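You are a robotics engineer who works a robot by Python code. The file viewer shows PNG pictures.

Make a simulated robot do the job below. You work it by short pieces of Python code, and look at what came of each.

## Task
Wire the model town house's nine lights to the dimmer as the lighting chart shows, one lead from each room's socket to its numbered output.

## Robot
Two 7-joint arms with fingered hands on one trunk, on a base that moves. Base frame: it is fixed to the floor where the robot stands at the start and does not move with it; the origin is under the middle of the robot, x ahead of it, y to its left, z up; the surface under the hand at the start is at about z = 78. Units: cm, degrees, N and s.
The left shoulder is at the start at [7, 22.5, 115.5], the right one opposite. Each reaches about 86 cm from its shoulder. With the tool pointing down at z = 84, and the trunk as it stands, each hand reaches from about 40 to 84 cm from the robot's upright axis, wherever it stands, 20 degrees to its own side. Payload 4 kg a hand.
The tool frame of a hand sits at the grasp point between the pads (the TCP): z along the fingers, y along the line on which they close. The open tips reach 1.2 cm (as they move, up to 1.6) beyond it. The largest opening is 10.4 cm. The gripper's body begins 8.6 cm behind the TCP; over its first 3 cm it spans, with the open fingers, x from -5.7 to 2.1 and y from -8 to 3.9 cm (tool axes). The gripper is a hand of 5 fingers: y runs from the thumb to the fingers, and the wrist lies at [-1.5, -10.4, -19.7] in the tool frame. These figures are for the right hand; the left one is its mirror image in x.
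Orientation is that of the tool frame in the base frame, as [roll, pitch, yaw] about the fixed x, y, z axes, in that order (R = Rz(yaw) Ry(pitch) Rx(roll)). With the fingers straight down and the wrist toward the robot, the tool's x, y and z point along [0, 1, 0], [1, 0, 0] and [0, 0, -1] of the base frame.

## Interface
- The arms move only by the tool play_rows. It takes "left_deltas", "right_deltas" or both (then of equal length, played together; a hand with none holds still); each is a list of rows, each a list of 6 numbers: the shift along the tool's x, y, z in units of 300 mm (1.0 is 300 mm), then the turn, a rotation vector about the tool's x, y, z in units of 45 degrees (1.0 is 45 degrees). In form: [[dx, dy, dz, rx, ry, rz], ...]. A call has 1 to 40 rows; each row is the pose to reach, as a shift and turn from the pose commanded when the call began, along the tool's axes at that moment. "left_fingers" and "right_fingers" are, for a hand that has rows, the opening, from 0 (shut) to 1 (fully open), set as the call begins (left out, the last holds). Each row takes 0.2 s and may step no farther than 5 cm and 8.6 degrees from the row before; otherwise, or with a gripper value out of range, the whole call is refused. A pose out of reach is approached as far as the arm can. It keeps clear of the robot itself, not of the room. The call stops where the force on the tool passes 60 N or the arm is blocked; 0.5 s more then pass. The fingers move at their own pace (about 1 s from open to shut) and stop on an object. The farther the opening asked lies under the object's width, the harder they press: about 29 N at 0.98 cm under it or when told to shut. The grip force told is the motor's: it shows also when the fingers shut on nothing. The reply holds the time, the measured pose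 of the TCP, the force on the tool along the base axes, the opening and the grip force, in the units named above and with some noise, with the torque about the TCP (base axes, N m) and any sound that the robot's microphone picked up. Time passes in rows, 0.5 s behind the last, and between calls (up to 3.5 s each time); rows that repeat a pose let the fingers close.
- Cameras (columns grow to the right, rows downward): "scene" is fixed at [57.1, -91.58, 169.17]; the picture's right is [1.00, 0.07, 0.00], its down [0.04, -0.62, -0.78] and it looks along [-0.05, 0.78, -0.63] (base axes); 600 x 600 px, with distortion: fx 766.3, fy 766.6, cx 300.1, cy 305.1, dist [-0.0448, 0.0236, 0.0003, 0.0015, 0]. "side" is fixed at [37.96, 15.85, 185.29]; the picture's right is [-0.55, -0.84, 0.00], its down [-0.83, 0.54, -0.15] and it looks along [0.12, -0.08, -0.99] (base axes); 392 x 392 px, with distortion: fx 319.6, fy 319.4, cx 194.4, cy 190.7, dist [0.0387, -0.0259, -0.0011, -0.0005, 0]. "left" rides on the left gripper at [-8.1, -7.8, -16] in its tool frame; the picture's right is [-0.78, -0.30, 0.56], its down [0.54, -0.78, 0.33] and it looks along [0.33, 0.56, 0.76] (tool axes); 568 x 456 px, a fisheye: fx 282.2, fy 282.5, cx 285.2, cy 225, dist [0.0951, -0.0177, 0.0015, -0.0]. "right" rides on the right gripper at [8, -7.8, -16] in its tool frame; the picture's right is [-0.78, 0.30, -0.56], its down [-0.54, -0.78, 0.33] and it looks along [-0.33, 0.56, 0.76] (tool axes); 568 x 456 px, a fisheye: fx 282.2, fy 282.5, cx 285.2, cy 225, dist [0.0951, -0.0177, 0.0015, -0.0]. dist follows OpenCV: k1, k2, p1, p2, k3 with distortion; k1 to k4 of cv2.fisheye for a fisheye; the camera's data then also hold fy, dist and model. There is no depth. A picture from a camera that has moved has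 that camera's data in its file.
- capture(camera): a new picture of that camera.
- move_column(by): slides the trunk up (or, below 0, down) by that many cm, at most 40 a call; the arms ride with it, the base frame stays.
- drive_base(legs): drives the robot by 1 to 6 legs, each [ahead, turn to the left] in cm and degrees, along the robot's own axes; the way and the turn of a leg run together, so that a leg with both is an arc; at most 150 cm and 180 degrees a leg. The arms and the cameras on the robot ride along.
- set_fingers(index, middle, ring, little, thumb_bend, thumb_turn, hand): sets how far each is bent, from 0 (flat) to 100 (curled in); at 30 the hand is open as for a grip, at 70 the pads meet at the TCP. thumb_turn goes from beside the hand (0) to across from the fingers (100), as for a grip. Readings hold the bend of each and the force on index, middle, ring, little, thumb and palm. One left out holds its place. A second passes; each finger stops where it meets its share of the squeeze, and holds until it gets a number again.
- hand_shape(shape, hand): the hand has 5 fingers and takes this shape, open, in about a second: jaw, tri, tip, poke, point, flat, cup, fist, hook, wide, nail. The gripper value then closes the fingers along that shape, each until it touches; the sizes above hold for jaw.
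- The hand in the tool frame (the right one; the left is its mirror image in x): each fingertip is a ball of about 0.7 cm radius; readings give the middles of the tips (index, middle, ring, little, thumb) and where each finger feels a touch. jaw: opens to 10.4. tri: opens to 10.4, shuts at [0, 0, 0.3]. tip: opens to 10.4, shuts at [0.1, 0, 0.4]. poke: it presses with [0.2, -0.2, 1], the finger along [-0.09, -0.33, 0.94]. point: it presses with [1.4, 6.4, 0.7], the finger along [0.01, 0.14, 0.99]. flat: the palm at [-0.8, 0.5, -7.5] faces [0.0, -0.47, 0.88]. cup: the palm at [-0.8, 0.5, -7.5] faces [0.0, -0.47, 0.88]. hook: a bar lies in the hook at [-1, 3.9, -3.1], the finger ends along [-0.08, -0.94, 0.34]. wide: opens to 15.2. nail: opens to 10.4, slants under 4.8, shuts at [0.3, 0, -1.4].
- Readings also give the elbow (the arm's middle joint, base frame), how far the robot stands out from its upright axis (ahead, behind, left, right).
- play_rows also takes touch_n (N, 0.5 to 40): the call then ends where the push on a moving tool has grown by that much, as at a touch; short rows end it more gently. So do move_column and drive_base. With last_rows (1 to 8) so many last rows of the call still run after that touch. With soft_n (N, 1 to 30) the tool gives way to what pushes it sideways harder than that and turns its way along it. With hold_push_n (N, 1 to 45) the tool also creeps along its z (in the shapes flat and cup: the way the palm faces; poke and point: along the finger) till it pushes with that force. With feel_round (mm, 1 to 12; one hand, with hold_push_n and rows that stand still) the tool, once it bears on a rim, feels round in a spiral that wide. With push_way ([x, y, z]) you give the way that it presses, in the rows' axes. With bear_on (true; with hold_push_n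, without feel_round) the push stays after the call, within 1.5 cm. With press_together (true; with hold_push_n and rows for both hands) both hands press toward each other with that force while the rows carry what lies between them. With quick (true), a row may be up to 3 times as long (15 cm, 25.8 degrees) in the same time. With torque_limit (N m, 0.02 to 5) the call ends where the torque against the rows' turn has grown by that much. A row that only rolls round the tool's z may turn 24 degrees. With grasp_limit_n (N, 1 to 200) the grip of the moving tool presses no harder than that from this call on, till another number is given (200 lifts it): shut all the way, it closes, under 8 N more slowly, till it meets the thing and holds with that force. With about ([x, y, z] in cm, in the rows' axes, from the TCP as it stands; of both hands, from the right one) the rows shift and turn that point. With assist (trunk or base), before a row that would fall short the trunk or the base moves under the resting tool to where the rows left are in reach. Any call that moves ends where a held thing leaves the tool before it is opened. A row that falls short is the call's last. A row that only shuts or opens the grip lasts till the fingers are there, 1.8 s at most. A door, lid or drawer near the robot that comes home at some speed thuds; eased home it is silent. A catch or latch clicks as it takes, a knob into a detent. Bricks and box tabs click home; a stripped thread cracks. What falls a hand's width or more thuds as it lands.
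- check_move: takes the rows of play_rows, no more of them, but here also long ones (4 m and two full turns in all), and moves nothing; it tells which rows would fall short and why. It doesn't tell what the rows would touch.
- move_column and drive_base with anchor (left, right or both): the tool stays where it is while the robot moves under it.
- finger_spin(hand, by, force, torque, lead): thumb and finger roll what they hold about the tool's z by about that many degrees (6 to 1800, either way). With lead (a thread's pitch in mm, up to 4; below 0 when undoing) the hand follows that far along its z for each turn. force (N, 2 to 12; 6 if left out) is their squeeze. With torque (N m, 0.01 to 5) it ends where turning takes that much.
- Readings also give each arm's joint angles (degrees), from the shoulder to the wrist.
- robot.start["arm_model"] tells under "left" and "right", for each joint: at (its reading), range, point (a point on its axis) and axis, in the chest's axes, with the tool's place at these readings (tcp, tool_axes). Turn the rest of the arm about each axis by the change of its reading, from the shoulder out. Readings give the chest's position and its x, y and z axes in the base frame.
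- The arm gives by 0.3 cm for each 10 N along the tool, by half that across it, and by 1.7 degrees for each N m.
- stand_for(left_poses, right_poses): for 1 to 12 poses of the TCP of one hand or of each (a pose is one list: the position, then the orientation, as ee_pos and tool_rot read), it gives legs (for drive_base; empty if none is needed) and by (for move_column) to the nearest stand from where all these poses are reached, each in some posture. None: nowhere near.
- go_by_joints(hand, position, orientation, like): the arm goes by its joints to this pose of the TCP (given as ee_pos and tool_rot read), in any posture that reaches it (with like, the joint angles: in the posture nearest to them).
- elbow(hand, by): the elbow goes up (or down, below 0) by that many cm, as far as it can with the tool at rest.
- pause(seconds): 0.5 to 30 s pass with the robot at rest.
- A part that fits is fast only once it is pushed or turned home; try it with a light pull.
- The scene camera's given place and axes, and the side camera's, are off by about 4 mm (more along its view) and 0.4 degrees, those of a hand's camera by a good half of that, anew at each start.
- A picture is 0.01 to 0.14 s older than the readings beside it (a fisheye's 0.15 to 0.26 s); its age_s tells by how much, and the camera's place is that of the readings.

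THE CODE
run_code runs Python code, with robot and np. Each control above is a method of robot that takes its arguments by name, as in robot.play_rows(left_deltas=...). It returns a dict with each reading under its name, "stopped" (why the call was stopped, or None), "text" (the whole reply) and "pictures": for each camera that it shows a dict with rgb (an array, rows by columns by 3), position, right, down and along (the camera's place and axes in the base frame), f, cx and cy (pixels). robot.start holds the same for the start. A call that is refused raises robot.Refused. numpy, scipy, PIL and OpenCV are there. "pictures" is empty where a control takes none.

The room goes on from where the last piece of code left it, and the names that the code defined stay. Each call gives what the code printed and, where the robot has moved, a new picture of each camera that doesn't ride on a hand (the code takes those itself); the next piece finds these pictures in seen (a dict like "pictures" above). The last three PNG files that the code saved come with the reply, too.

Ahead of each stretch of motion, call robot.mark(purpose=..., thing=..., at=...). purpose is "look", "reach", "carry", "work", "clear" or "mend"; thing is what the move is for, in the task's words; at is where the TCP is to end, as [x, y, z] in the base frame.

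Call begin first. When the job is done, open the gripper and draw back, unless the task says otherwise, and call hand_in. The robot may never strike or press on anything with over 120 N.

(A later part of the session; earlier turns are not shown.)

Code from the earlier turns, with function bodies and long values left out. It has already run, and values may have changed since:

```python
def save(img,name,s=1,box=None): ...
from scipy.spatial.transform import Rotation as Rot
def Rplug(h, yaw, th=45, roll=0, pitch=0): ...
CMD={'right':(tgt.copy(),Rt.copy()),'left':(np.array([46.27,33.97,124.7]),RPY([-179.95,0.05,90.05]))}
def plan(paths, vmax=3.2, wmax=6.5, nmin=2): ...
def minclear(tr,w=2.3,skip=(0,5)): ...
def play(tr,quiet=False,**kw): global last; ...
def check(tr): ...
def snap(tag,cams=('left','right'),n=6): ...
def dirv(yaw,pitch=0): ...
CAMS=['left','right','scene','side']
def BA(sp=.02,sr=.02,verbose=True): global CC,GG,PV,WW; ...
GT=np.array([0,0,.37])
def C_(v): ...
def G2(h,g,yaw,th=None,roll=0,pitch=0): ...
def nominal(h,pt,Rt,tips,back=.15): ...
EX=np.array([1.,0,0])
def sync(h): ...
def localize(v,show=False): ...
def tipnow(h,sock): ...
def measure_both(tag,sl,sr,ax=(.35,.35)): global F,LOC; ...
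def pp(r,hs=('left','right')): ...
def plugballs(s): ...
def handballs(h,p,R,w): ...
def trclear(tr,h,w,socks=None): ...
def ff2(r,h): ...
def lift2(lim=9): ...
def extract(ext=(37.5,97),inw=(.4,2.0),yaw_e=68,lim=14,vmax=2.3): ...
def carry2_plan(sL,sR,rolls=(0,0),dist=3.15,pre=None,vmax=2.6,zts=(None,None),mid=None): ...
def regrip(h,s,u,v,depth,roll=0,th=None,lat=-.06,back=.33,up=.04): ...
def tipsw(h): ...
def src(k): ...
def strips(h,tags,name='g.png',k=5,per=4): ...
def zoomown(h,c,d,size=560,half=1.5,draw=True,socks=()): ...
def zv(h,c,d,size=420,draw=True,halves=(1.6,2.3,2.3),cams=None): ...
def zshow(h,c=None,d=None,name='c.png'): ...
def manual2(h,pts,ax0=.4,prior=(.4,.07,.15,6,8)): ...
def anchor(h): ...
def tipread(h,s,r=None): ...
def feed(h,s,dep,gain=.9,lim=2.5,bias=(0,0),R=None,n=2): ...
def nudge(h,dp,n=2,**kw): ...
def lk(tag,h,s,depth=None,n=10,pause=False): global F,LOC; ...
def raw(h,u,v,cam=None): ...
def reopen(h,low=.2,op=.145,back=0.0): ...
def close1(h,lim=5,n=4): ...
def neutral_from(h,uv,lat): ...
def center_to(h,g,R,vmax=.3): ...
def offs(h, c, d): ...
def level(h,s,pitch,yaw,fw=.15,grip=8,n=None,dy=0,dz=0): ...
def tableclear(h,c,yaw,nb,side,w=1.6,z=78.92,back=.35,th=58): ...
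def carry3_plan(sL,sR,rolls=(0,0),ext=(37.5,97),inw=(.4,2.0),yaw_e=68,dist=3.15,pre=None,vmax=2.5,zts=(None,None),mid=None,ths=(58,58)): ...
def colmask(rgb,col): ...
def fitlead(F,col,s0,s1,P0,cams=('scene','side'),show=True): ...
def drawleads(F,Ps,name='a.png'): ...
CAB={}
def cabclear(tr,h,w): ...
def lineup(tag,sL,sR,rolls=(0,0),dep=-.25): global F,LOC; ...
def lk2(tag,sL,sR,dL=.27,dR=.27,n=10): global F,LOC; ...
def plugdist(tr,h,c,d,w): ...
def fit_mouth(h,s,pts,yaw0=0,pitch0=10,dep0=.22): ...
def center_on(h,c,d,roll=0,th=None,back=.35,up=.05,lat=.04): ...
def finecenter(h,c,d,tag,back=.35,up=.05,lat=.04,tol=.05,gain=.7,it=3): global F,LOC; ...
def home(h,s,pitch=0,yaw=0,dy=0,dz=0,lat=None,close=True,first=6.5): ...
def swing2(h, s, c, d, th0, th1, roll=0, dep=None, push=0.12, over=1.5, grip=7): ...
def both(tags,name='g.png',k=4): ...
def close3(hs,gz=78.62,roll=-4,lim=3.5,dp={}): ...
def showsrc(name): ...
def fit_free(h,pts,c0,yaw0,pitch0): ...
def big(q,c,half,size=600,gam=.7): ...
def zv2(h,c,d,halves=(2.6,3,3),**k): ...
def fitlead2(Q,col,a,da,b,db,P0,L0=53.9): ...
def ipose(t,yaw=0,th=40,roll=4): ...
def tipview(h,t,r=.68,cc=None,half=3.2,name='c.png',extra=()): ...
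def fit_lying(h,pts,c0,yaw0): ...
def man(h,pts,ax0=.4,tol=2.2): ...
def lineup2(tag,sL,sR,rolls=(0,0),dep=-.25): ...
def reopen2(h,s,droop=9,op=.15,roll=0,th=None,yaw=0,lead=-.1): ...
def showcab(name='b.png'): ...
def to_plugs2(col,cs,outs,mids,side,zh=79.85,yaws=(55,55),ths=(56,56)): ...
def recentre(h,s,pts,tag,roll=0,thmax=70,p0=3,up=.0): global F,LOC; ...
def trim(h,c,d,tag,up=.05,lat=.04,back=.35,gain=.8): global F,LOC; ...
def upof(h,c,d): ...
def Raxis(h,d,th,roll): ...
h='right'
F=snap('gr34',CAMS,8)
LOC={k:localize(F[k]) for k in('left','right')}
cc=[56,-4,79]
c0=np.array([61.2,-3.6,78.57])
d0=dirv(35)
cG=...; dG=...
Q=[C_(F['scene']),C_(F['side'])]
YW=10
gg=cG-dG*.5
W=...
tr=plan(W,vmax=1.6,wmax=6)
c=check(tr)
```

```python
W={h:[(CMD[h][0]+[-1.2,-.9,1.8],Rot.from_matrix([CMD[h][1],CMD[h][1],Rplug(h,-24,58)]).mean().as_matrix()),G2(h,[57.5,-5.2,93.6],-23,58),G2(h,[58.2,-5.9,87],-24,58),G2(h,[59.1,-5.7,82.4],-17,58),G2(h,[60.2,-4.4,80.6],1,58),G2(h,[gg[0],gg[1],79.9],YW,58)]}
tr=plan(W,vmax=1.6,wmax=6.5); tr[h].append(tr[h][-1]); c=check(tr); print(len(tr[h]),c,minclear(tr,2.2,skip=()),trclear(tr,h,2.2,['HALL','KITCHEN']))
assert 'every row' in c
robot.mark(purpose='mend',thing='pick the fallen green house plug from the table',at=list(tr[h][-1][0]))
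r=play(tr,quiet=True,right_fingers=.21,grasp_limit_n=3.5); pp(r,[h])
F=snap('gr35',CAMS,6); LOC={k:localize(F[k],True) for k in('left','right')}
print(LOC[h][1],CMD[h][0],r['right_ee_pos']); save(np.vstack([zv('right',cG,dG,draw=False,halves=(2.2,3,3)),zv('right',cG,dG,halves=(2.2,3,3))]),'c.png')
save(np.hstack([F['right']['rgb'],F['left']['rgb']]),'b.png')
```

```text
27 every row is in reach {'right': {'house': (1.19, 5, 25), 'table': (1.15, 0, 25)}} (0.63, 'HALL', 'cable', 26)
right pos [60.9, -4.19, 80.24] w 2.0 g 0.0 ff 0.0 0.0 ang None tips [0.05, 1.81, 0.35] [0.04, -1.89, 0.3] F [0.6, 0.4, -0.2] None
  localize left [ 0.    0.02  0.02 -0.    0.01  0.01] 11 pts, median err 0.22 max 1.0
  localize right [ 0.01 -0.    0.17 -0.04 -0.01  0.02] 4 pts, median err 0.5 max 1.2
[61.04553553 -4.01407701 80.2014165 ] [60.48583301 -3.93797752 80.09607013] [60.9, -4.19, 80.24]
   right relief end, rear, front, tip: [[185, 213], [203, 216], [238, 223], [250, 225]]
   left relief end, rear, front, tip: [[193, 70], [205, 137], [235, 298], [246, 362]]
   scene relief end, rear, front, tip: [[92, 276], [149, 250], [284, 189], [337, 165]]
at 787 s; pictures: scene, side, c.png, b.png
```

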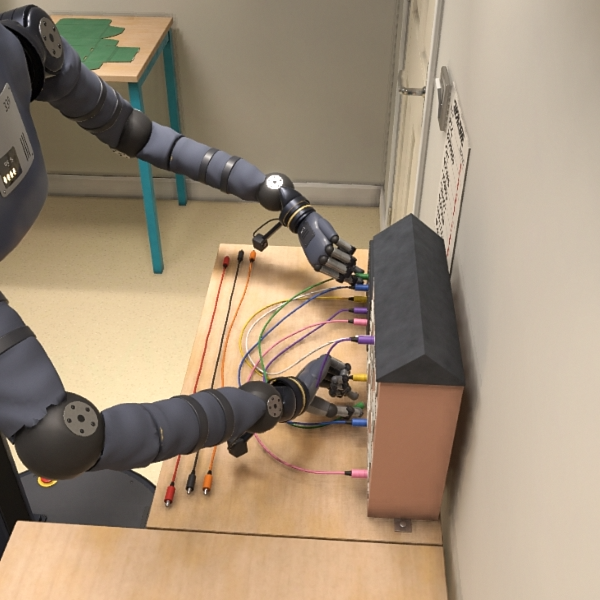

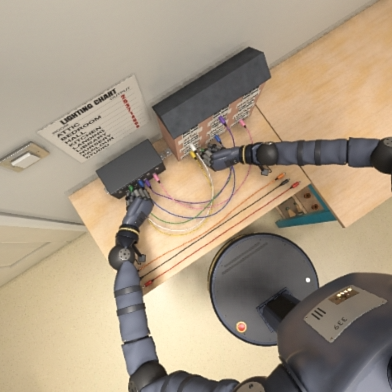

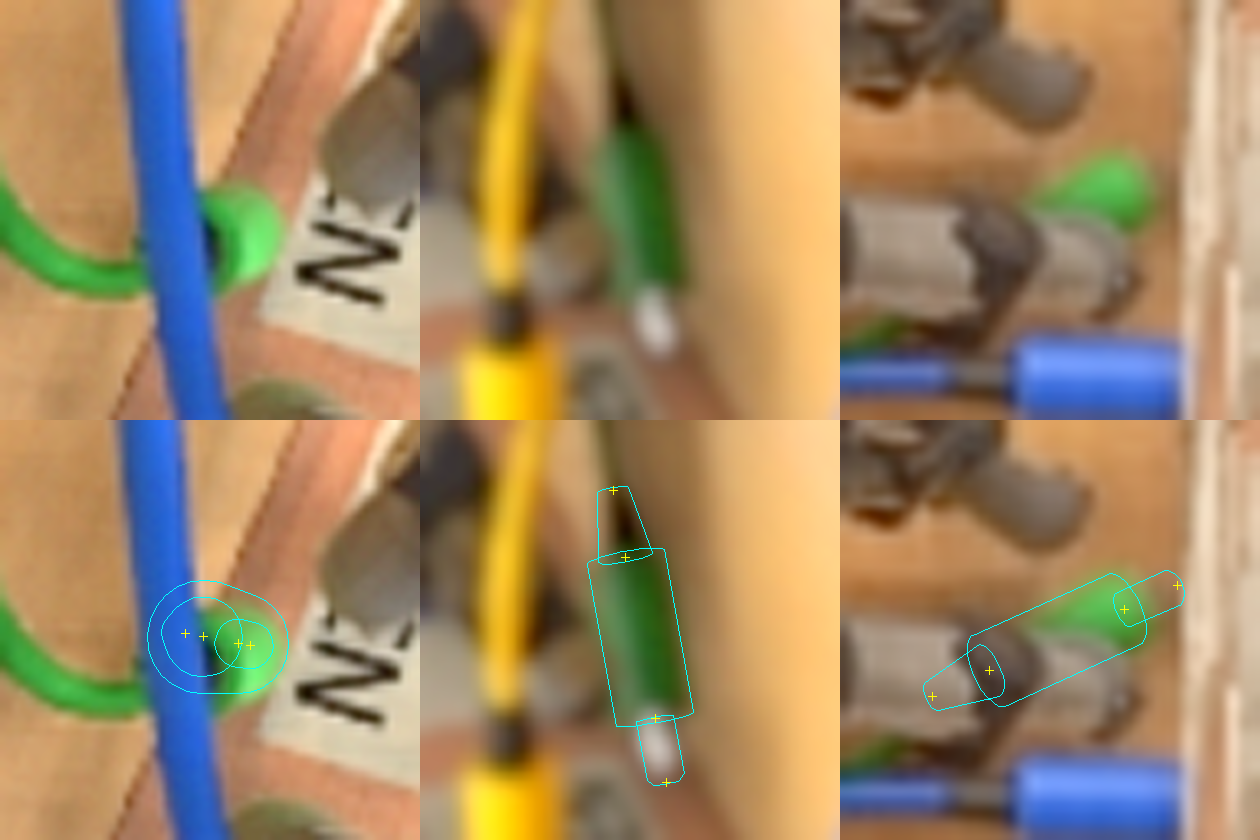

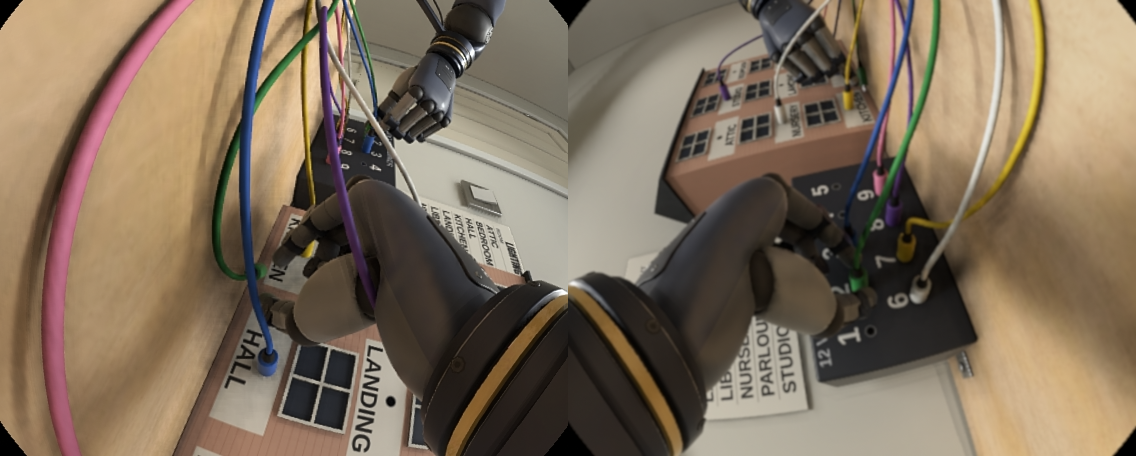

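```python
sync(h); cG2=cG+np.array([.05,-.08,0]); gg=cG2-dG*.45
R=Rplug(h,12,58,0); pT=np.r_[gg[:2],78.77]-R@GT; p0=CMD[h][0]; print(pT-p0)
tr={h:[(np.r_[p0[:2]+(pT[:2]-p0[:2])*a,p0[2]+(pT[2]-p0[2])*b],R) for a,b in((.6,.1),(1,.35),(1,.7),(1,.92),(1,1),(1,1))]}
r=play(tr,quiet=True); pp(r,[h])
F=snap('gr36',('left','right','scene'),6); LOC={k:localize(F[k],True) for k in('left','right')}
print(LOC[h][1],CMD[h][0],r['right_ee_pos']); offs(h,cG,dG); zshow(h,cG,dG)
```

```text
[-0.46660644  0.01395755 -1.23534637]
right pos [60.43, -4.03, 78.85] w 2.0 g 0.1 ff 0.6 0.5 ang [50, 45] tips [-0.03, 1.82, 0.36] [0.04, -1.89, 0.3] F [0.5, 0.1, 2.7] None
  localize left [-0.02  0.01 -0.01  0.01 -0.02 -0.  ] 11 pts, median err 0.22 max 1.0
  localize right [-0.01  0.   -0.   -0.   -0.    0.  ] 1 pts, median err 0.02 max 0.0
[60.48292473 -3.99624476 78.8931599 ] [60.57892909 -4.00011946 78.96607013] [60.43, -4.03, 78.85]
   plug from G: across 0.03 (want .04) up -0.10 (want -.05) pinch behind middle 0.53
   right relief end, rear, front, tip: [[195, 211], [210, 216], [240, 226], [250, 229]]
   left relief end, rear, front, tip: [[190, 33], [206, 119], [244, 325], [259, 407]]
   scene relief end, rear, front, tip: [[60, 293], [133, 261], [303, 184], [370, 153]]
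at 789 s; pictures: scene, side, c.png
```

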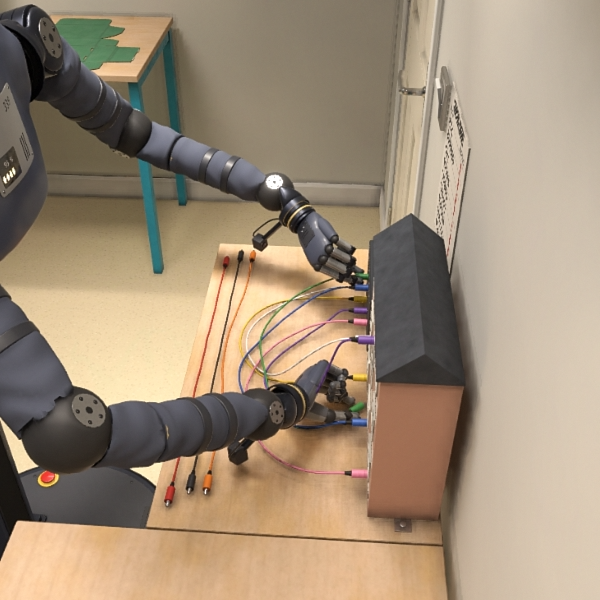

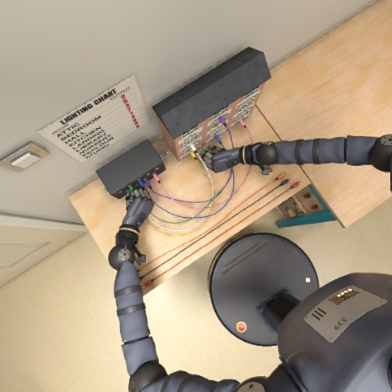

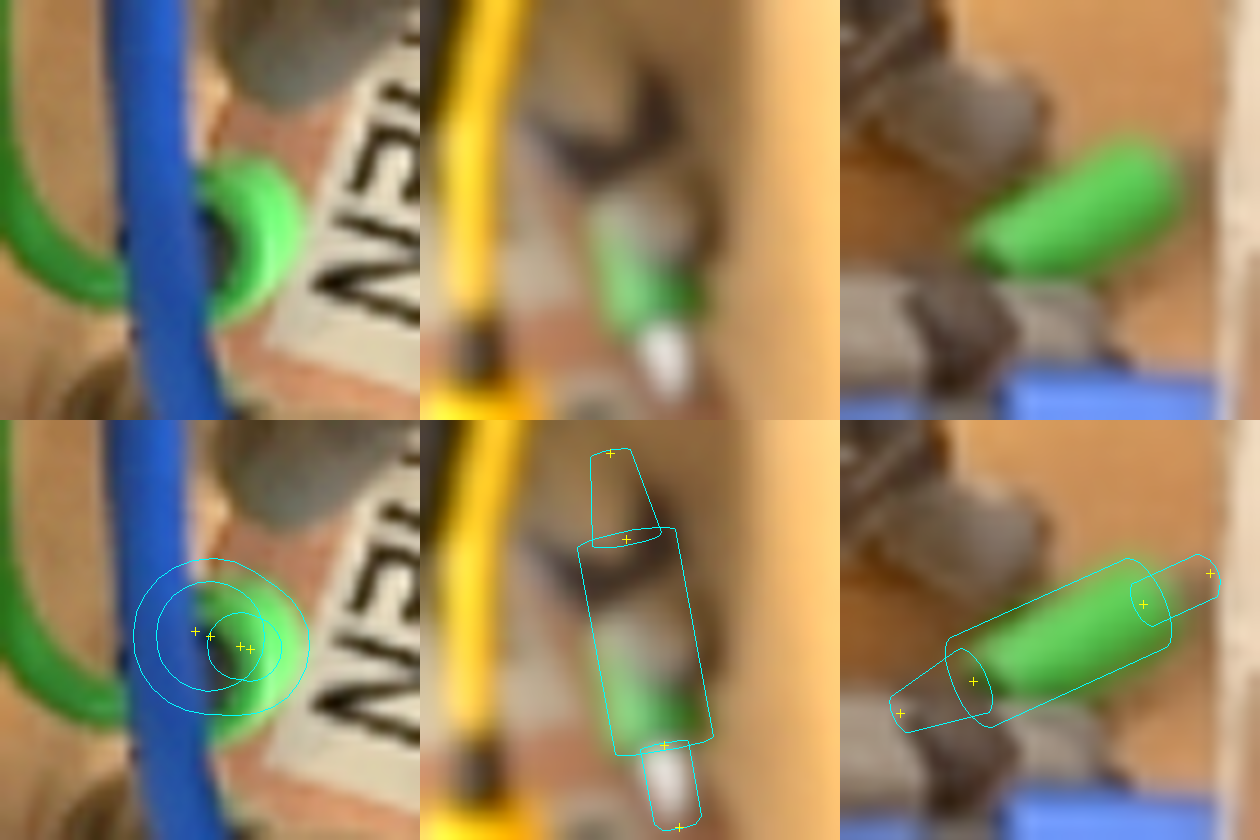

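```python
r=close3([h],gz=78.62,roll=-3,dp={h:(.18,.05,0)})
F=snap('gr37',('left','right','scene'),5); LOC={k:localize(F[k],True) for k in('left','right')}
q,pt,Rt=LOC[h]; c1,d1=nominal(h,pt,Rt,F[h]['tips'],.4); print(LOC[h][1],CMD[h][0],r['right_ee_pos']); zshow(h,c1,d1)
```

```text
right pos [60.37, -3.91, 78.86] w 0.56 g 3.4 ff 7.2 5.0 ang [10, 16] tips [0.08, 1.1, 0.54] [-0.11, -1.36, 0.3] F [-0.9, 0.0, 2.79] None
  localize left [-0.01 -0.    0.01  0.01 -0.02 -0.01] 11 pts, median err 0.26 max 0.9
  localize right [-0.03 -0.02  0.01  0.01 -0.01  0.01] 1 pts, median err 0.04 max 0.0
[60.38721884 -3.90733483 78.87121734] [60.76106258 -3.96015674 78.8901026 ] [60.37, -3.91, 78.86]
   right relief end, rear, front, tip: [[227, 111], [224, 170], [217, 291], [214, 332]]
   left relief end, rear, front, tip: [[198, 37], [207, 124], [229, 327], [238, 405]]
   scene relief end, rear, front, tip: [[35, 250], [120, 241], [323, 218], [403, 209]]
at 790 s; pictures: scene, side, c.png
```

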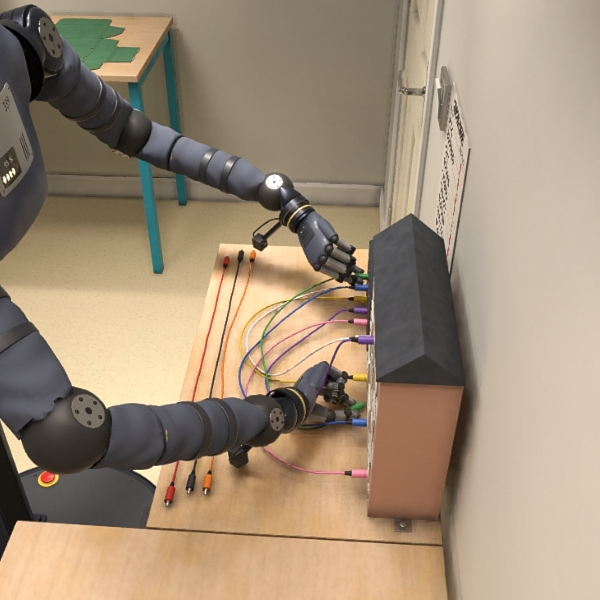

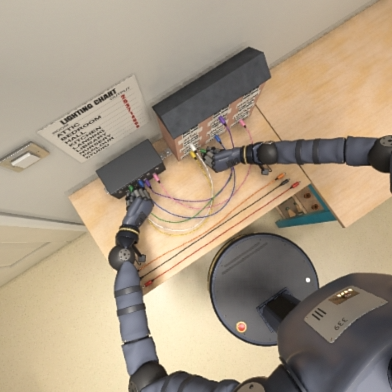

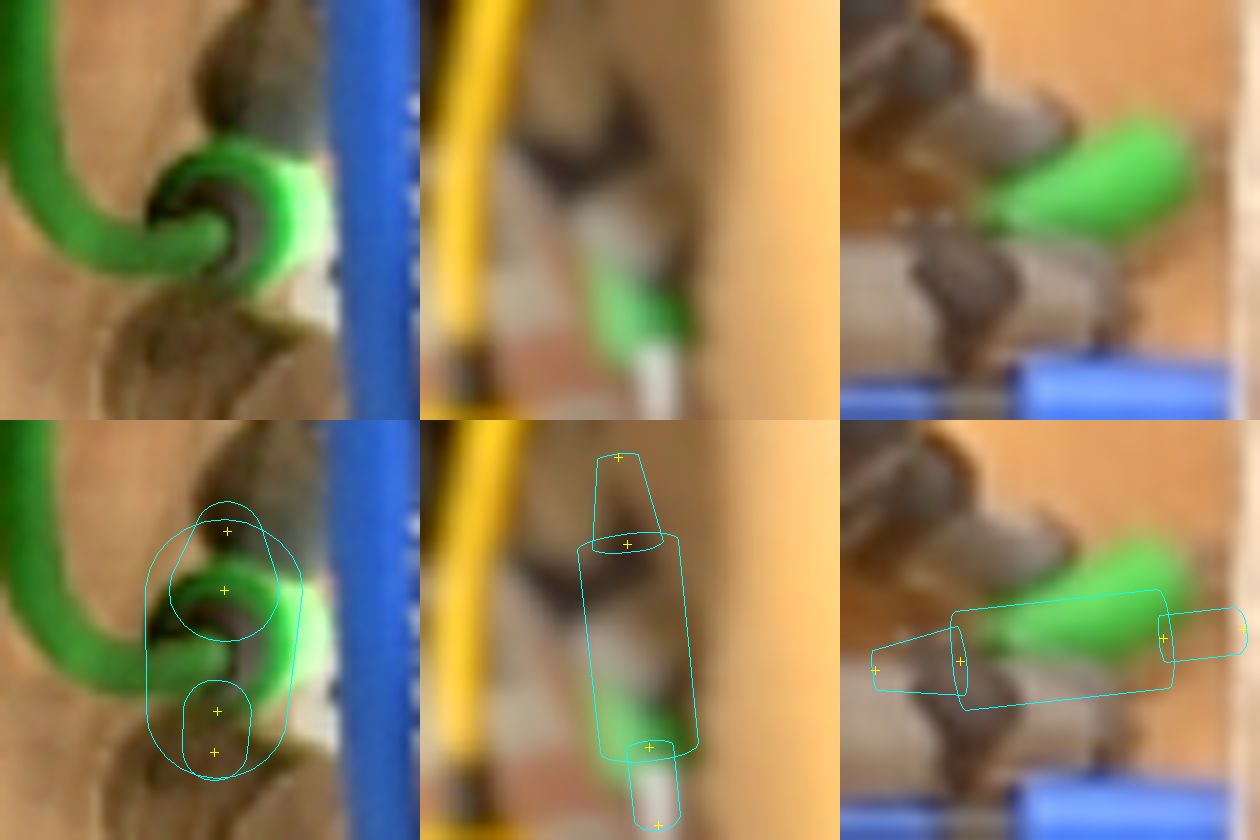

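```python
sync(h); p,R=CMD[h]
r=play({h:[(p+np.array([-a,-a*.3,b]),R) for a,b in((.1,.12),(.4,.16),(.8,.16),(1.1,.16),(1.2,.16))]},quiet=True); pp(r,[h])
F=snap('gr38',('left','right','scene'),5); LOC={k:localize(F[k],True) for k in('left','right')}
q,pt,Rt=LOC[h]; c1,d1=nominal(h,pt,Rt,F[h]['tips'],.4); print(LOC[h][1],CMD[h][0],r['right_ee_pos']); zshow(h,c1,d1)
```

```text
right pos [59.24, -4.37, 78.98] w 0.57 g 3.0 ff 4.3 4.2 ang [4, 24] tips [0.16, 1.0, 0.51] [-0.17, -1.31, 0.25] F [0.7, 0.2, 2.0] None
  localize left [-0.01  0.01  0.01  0.   -0.01  0.  ] 11 pts, median err 0.23 max 1.0
  localize right [-0.03  0.   -0.   -0.   -0.01  0.  ] 2 pts, median err 0.1 max 0.1
[59.29455747 -4.31052308 78.92094042] [59.18721884 -4.26733483 79.03121734] [59.24, -4.37, 78.98]
   right relief end, rear, front, tip: [[226, 114], [223, 173], [216, 294], [213, 335]]
   left relief end, rear, front, tip: [[200, 25], [210, 113], [233, 319], [241, 398]]
   scene relief end, rear, front, tip: [[38, 241], [123, 232], [327, 210], [407, 201]]
at 792 s; pictures: scene, side, c.png
```

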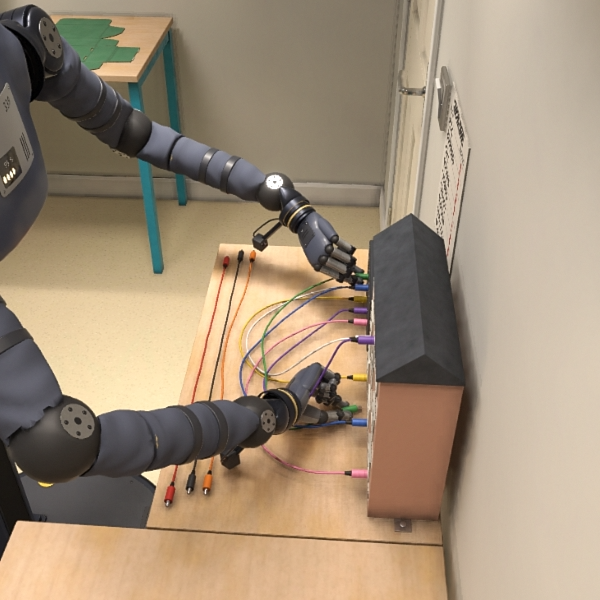

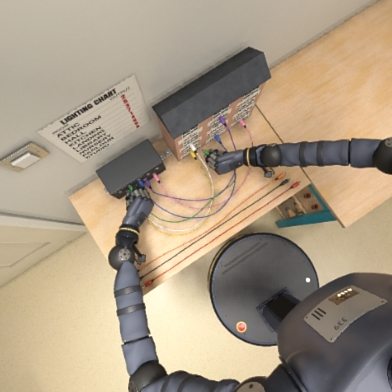

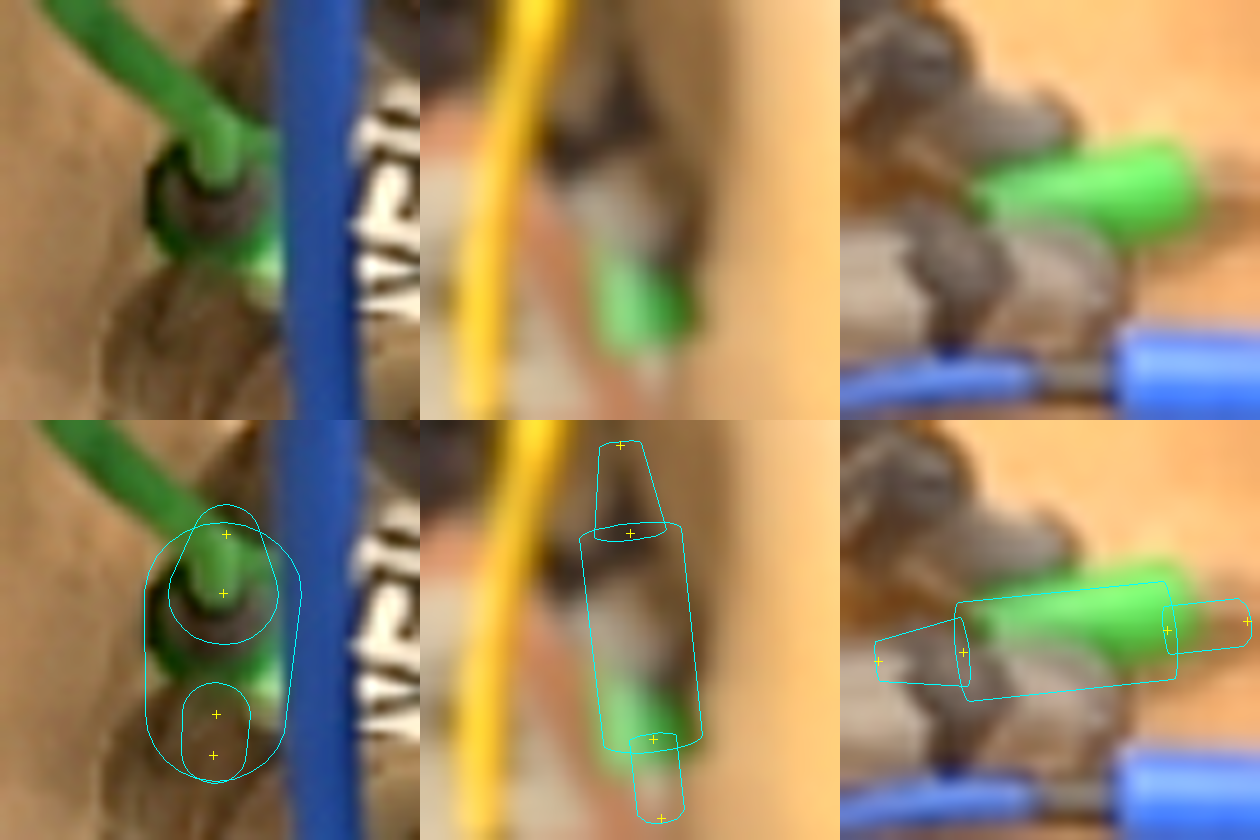

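```python
sync(h); e=WW['ATTIC']+[-3.45,0,.28]
robot.mark(purpose='carry',thing='the green lead\'s plug to the attic socket',at=list(e))
p,R=CMD[h]; r=play({h:[(p+[-a,-a,b],R) for a,b in((.03,.3),(.12,.9),(.3,1.6))]},quiet=True,grasp_limit_n=8); pp(r,[h])
if min(ff2(r,h))>2.5:
    W={h:[G2(h,[58.3,-5.5,83],-10),G2(h,[57.6,-5.6,88],-20),G2(h,[57.2,-4.4,94.5],-16),G2(h,[57.8,-.6,98.2],-4),G2(h,e,0)]}
    tr=plan(W,vmax=1.7,wmax=5); tr[h].append(tr[h][-1]); c=check(tr); print(len(tr[h]),c,minclear(tr,.8),trclear(tr,h,.8,['NURSERY'])); assert 'every row' in c
    r=play(tr,quiet=True); pp(r,[h])
    measure_both('gr39',None,'ATTIC',ax=(.35,.7)); zshow(h)
```

```text
right pos [59.02, -4.71, 80.5] w 0.45 g 3.4 ff 3.8 4.0 ang [-9, 4] tips [0.16, 1.0, 0.51] [0.02, -1.31, 0.37] F [0.1, -0.6, 0.4] None
21 every row is in reach {'right': {'roof': (3.8, 11, 19), 'table': (2.34, 1, 0)}} (1.18, 'NURSERY', 'cable', 7)
right pos [59.25, 0.37, 98.62] w 0.45 g 3.4 ff 4.0 3.8 ang [-19, 13] tips [0.16, 1.0, 0.51] [0.1, -1.27, 0.25] F [-0.9, 0.2, 0.6] None
  localize left [-0.03  0.   -0.    0.01 -0.02  0.01] 11 pts, median err 0.23 max 1.0
  localize right [ 0.01 -0.01  0.08 -0.01 -0.02  0.01] 19 pts, median err 0.22 max 1.1
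  inhand right ax,lat,up,yaw,pitch [-0.    0.1   0.14  0.09  0.15] sd [0.03 0.04 0.03 0.3  0.3 ]
  inhand right ax,lat,up,yaw,pitch [0.   0.   0.07 1.52 7.14] sd [0.01 0.01 0.01 0.41 0.43]
   right ax 0.7 c [60.28  0.33 98.33] d [0.992 0.026 0.125] tip [62.42  0.38 98.6 ]
    right tool [59.29  0.44 98.65] cmd [59.25  0.63 98.62] meas [59.22, 0.37, 98.62] tip-socket [-0.6  -0.25  0.45]
   right relief end, rear, front, tip: [[187, 111], [202, 170], [233, 291], [244, 332]]
   left relief end, rear, front, tip: [[166, 39], [193, 124], [258, 316], [283, 389]]
   scene relief end, rear, front, tip: [[33, 232], [120, 226], [329, 211], [412, 205]]
at 798 s; pictures: scene, side, a.png, c.png
```

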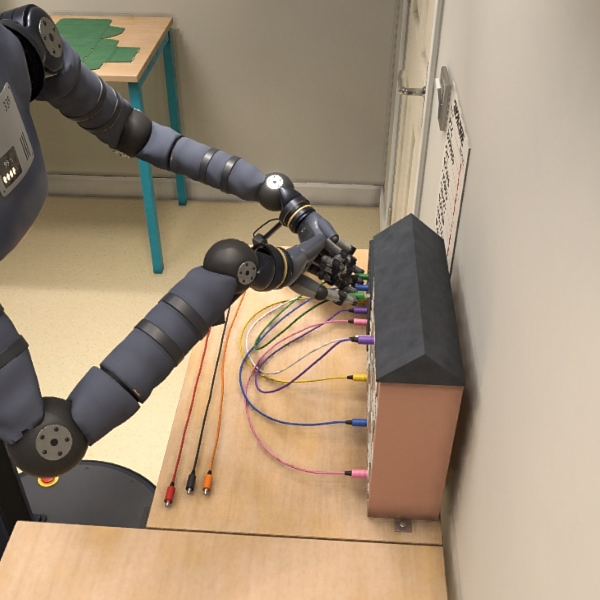

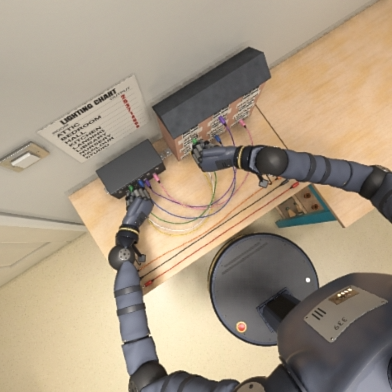

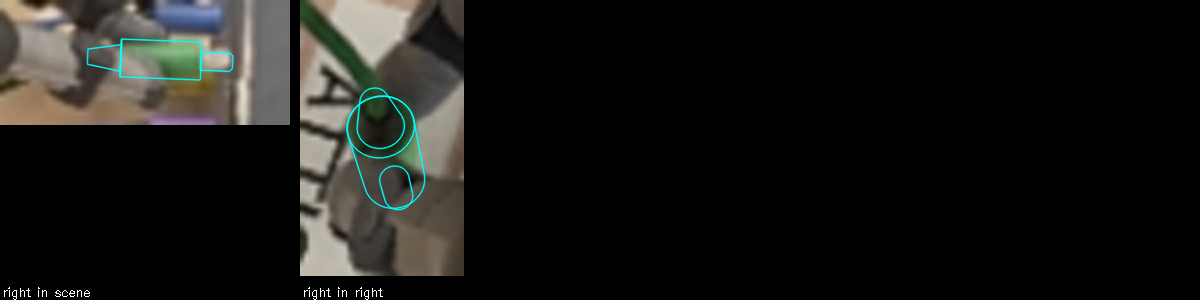

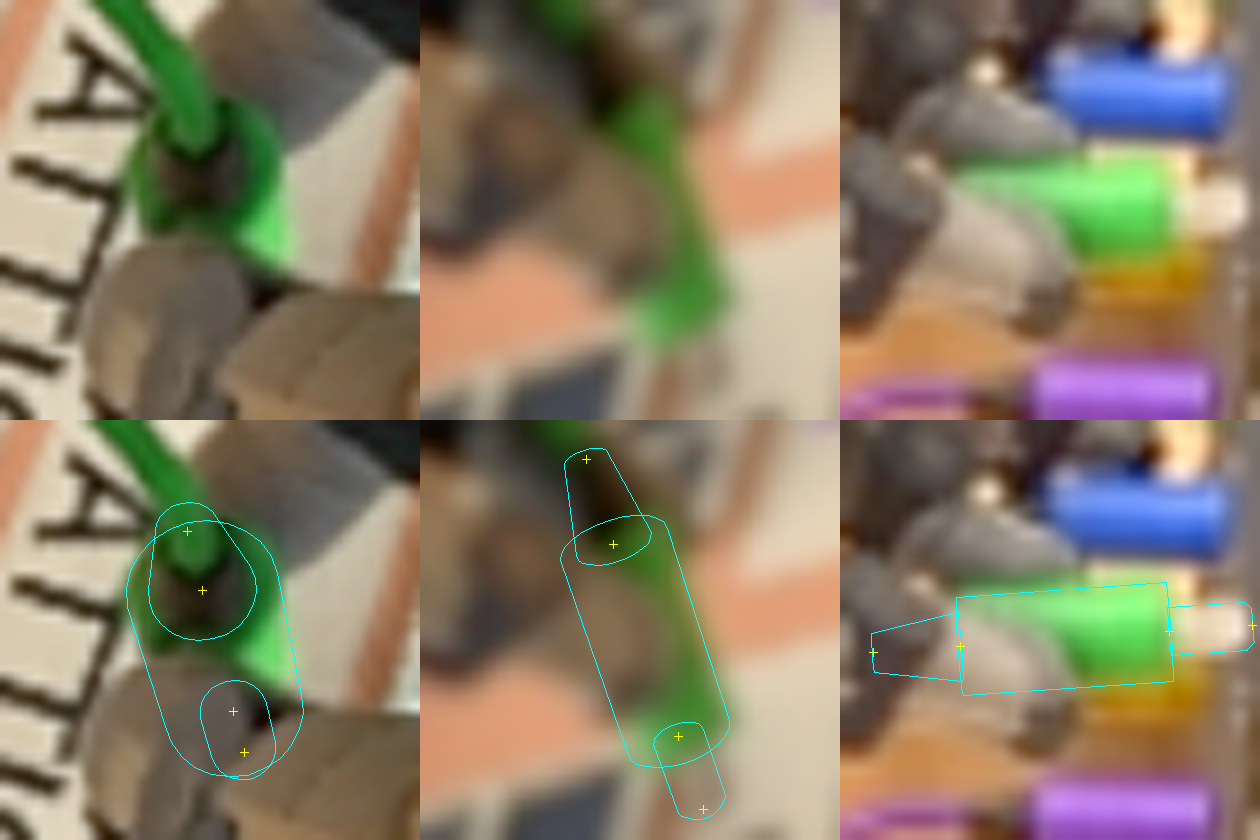

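```python
c,d=man('right',[('right',-1.2,203,170,4),('right',-2.2,194,126,7),('left',-1.2,197,112,14),('left',1.2,262,320,12),('left',2.05,280,383,14),('scene',1.2,330,208,5),('scene',2.15,407,205,5)],.7); print(tipnow('right','ATTIC')); offs('right',c,d)
lineup2('gr40',None,'ATTIC',(0,0))
```

```text
right x [-0.03  0.04  0.03  4.6   4.43] sd [0.04 0.05 0.04 1.77 1.4 ] res [ 0.1  0.5 -0.2 -0.6 -0.5  0.6  0.1 -0.2  0.6  0.1 -0.7  0.3  0.5 -0.2 -0.1  0.4  0.2  0.8  0.6] 
   c [60.25  0.36 98.3 ] yaw,pitch [4.5 4.5] tip [62.39  0.53 98.47]
[-0.62 -0.1   0.32]
   plug from G: across -0.13 (want .04) up -0.21 (want -.05) pinch behind middle 0.63
right move [ 0.4   0.34 -0.08] turn 6.4
right tip [-0.16  0.08 -0.07] tool [59.77  0.85 98.51] cmd [59.69  0.78 98.57] reading [59.58, 1.01, 98.55] (4.0, 3.8)
   right relief end, rear, front, tip: [[202, 131], [213, 181], [235, 284], [243, 320]]
   left relief end, rear, front, tip: [[137, 47], [177, 128], [268, 310], [303, 379]]
   scene relief end, rear, front, tip: [[29, 210], [116, 214], [325, 222], [408, 225]]
at 799 s; pictures: scene, side, c.png
```

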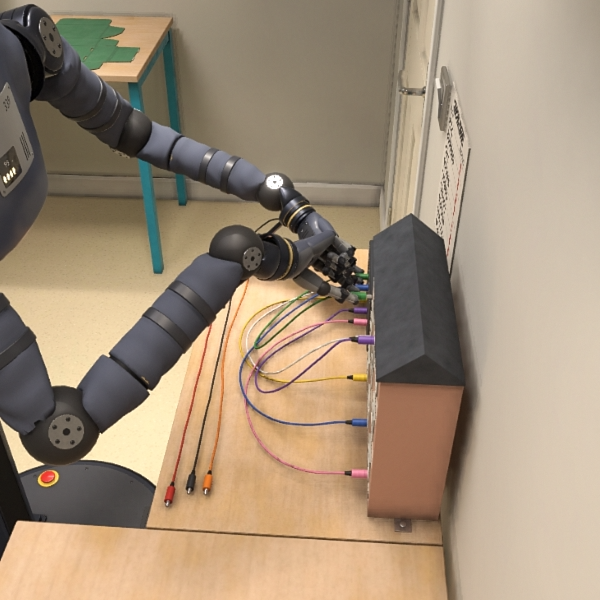

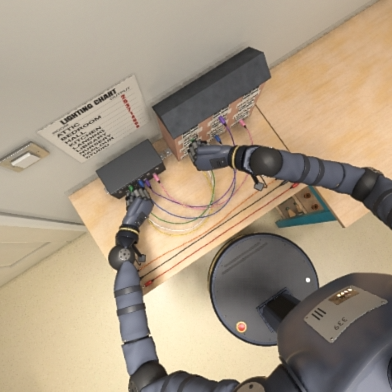

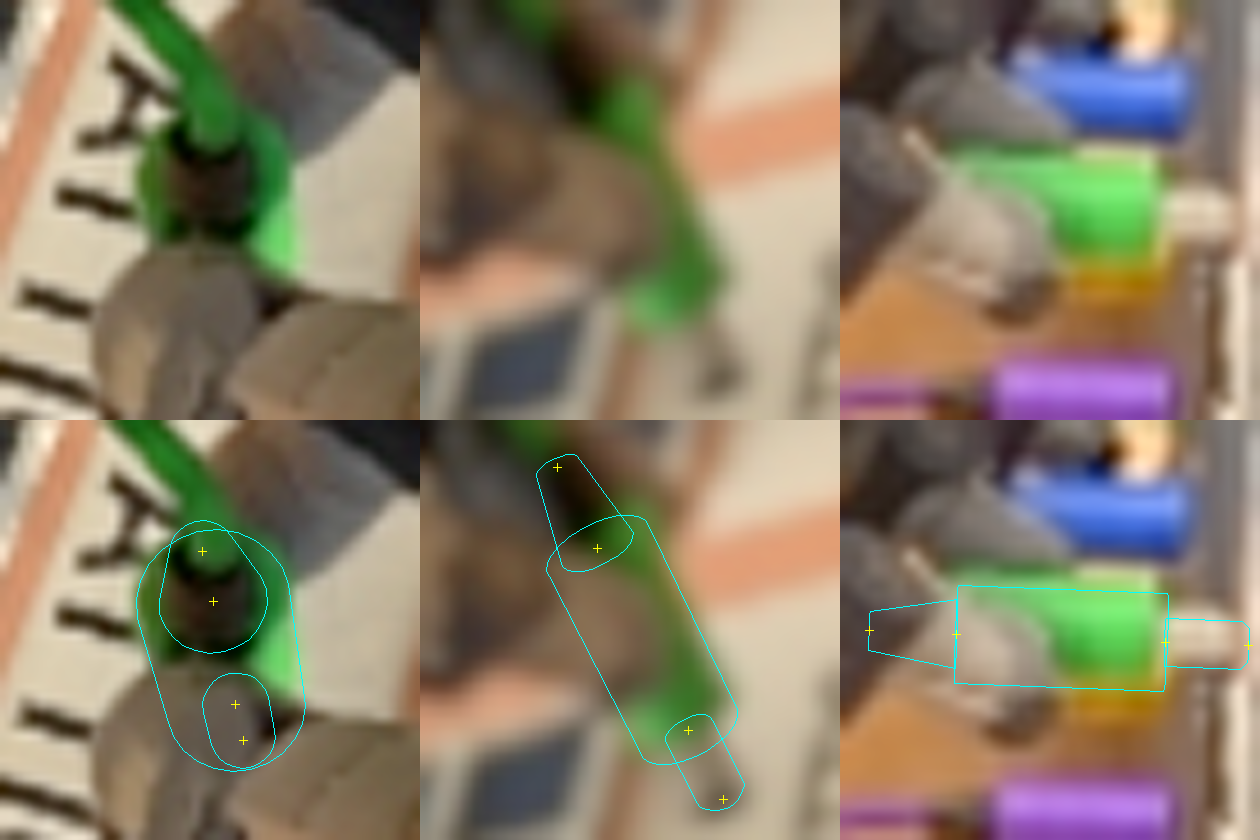

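```python
for n in ['start3','nudge','reopen2','lk','trim','close1','home','fit_mouth','upof','zshow','tipnow','heldnow']:
    showsrc(n)
    print('-----')
```

```text
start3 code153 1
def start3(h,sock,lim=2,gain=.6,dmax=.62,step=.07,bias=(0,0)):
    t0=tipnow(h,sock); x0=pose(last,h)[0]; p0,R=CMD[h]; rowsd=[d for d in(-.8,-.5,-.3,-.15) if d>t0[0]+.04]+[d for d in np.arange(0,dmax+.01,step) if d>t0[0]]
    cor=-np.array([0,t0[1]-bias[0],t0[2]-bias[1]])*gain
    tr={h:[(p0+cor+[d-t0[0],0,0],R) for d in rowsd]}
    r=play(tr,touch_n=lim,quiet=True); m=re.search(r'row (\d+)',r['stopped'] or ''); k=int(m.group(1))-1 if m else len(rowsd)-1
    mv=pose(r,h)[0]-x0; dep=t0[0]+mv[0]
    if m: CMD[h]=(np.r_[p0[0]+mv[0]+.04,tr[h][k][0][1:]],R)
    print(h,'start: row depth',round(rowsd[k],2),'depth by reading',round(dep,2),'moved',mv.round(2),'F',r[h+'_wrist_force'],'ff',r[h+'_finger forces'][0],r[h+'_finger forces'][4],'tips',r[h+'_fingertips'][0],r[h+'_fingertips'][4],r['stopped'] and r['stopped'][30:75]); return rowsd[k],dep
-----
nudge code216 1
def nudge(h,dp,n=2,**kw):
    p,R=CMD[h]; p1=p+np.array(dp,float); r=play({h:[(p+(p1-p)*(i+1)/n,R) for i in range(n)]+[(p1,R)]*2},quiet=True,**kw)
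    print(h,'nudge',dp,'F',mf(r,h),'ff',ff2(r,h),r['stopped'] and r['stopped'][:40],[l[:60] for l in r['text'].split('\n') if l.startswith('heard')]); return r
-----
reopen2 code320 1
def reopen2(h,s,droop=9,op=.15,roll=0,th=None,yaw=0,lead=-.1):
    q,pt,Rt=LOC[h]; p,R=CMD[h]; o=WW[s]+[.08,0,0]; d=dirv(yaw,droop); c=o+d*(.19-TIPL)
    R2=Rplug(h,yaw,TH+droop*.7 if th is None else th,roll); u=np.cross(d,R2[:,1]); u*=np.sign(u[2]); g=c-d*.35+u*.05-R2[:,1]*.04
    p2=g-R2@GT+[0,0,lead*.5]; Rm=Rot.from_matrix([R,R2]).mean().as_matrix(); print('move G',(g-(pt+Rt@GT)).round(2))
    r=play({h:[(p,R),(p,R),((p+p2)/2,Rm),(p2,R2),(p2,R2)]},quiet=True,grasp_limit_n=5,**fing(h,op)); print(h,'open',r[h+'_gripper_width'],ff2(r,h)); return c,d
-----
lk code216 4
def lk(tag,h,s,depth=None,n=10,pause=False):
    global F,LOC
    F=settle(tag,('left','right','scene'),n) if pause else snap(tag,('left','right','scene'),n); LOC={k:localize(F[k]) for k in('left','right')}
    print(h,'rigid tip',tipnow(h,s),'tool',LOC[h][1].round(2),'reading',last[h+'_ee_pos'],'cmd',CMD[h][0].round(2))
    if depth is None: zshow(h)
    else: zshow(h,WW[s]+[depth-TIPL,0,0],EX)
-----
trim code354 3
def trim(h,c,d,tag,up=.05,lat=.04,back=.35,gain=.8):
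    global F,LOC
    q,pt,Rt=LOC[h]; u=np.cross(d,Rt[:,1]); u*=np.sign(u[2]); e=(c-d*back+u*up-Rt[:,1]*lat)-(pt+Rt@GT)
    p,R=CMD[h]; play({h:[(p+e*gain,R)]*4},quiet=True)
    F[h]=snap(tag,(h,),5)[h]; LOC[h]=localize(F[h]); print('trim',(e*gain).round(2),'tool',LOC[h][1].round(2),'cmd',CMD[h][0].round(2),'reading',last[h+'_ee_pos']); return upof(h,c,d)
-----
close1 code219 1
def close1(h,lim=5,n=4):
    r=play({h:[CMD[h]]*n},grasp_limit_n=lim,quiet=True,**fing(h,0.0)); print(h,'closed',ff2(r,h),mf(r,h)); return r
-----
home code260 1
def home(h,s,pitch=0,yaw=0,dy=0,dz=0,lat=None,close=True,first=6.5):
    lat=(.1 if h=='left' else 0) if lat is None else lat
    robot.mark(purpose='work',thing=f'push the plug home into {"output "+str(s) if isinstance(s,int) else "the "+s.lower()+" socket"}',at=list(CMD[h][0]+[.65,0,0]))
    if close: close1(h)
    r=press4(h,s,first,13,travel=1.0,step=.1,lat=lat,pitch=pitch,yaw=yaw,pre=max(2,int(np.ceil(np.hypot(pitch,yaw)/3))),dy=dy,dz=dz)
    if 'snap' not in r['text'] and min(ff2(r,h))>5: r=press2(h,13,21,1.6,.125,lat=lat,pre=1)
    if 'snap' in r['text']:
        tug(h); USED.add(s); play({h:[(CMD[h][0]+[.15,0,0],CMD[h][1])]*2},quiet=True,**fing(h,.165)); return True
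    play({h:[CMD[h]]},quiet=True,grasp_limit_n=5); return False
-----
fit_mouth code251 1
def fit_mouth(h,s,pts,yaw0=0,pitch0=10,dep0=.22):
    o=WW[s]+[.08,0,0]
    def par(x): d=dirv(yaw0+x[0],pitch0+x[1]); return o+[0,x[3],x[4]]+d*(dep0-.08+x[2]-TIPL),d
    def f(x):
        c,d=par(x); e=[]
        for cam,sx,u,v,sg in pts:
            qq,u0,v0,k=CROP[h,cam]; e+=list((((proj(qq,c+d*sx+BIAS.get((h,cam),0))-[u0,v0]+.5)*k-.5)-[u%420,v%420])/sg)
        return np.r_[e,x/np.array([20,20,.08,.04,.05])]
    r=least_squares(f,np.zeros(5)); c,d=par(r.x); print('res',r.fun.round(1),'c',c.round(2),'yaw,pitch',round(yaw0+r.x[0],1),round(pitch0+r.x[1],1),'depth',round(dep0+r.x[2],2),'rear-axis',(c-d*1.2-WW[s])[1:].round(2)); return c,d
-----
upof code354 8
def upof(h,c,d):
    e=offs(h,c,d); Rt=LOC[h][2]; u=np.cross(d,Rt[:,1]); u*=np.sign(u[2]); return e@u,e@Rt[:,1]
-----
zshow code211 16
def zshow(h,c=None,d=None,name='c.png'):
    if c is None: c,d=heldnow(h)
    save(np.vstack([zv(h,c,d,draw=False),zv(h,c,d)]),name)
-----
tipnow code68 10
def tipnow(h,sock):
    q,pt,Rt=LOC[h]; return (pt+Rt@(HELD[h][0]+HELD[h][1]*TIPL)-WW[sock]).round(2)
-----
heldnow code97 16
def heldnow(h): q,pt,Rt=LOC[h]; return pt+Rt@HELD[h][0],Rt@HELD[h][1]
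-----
at 799 s; pictures: none, as the robot has not moved
```

```python
for n in ['press4','press2','tug','offs','center_on','zv','snap','play']:
    showsrc(n); print('----')
lk('a346','right','ATTIC')
```

```text
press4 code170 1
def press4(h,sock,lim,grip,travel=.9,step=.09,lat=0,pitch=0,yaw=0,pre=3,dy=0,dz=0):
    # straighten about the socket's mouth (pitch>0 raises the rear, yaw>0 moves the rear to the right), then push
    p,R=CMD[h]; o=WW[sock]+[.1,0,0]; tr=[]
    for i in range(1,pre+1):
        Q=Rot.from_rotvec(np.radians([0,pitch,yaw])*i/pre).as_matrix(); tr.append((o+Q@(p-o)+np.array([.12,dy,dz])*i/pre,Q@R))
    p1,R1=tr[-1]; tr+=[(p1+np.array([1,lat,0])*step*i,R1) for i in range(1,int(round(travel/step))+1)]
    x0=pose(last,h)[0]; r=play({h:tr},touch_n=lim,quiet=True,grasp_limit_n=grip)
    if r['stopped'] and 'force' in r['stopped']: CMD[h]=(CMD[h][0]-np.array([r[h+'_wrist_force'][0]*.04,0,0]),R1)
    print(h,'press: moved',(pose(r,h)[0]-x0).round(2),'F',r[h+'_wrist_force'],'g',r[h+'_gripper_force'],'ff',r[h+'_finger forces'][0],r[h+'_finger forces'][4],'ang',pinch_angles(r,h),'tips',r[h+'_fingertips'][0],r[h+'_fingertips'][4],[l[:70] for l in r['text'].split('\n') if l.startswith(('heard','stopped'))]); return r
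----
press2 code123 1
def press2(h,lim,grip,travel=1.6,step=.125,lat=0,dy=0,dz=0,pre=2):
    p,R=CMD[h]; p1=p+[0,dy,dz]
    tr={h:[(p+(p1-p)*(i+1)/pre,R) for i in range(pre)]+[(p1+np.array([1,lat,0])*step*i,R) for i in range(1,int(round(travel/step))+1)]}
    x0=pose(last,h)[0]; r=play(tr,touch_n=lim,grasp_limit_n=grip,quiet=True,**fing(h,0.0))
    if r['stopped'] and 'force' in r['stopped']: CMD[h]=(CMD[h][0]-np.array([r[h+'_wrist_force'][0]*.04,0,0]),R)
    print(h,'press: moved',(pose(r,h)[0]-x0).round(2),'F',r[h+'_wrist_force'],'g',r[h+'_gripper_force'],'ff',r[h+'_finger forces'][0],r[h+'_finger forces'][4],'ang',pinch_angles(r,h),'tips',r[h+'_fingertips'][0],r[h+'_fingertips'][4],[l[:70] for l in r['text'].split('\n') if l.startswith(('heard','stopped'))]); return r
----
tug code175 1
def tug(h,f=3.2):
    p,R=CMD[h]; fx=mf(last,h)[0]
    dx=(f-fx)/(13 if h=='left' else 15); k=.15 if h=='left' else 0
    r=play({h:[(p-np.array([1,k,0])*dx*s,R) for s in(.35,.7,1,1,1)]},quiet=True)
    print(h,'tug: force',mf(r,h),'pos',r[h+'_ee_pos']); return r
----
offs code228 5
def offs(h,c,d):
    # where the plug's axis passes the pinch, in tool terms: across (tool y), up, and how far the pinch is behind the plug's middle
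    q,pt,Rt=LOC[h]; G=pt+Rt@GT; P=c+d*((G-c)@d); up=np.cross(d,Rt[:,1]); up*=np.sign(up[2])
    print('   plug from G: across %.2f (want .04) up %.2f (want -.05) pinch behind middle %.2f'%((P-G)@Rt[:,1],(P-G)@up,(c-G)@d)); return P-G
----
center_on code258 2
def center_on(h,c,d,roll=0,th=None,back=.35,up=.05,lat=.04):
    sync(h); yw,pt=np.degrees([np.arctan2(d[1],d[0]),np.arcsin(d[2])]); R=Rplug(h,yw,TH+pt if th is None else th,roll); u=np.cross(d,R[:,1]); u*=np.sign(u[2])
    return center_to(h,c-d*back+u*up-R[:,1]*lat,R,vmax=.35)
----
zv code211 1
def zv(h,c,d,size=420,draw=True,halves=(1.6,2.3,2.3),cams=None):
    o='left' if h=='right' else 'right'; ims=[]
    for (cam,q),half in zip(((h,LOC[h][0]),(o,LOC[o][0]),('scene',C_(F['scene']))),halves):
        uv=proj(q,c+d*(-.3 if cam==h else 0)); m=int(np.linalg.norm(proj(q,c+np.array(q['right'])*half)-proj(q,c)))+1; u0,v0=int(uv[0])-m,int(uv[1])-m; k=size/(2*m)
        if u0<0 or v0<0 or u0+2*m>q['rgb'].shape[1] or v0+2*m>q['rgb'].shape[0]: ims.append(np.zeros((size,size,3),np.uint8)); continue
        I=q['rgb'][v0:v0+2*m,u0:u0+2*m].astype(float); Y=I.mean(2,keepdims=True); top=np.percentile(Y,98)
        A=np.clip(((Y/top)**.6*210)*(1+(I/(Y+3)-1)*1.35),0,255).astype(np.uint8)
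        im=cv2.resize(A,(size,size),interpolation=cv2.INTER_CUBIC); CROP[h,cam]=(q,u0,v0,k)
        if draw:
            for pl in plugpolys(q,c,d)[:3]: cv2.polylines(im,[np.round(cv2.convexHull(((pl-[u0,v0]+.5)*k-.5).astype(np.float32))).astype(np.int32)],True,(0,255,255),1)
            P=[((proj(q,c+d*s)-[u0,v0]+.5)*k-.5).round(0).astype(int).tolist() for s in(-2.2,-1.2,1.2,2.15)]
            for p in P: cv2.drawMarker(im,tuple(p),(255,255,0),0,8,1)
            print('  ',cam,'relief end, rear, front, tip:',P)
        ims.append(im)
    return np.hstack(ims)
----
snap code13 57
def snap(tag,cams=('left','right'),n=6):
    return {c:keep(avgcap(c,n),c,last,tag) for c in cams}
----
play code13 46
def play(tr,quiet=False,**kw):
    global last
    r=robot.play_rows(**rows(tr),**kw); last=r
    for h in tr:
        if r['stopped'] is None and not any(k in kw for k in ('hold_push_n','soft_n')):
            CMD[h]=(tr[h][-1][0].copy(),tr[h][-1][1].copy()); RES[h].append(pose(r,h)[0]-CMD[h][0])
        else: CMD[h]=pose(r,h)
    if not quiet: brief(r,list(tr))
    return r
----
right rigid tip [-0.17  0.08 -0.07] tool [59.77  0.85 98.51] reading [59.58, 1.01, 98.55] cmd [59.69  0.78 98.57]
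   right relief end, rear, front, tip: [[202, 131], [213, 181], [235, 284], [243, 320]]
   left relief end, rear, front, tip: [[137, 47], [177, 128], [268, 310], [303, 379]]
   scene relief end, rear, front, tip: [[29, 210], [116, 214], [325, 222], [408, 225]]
at 799 s; pictures: c.png
```

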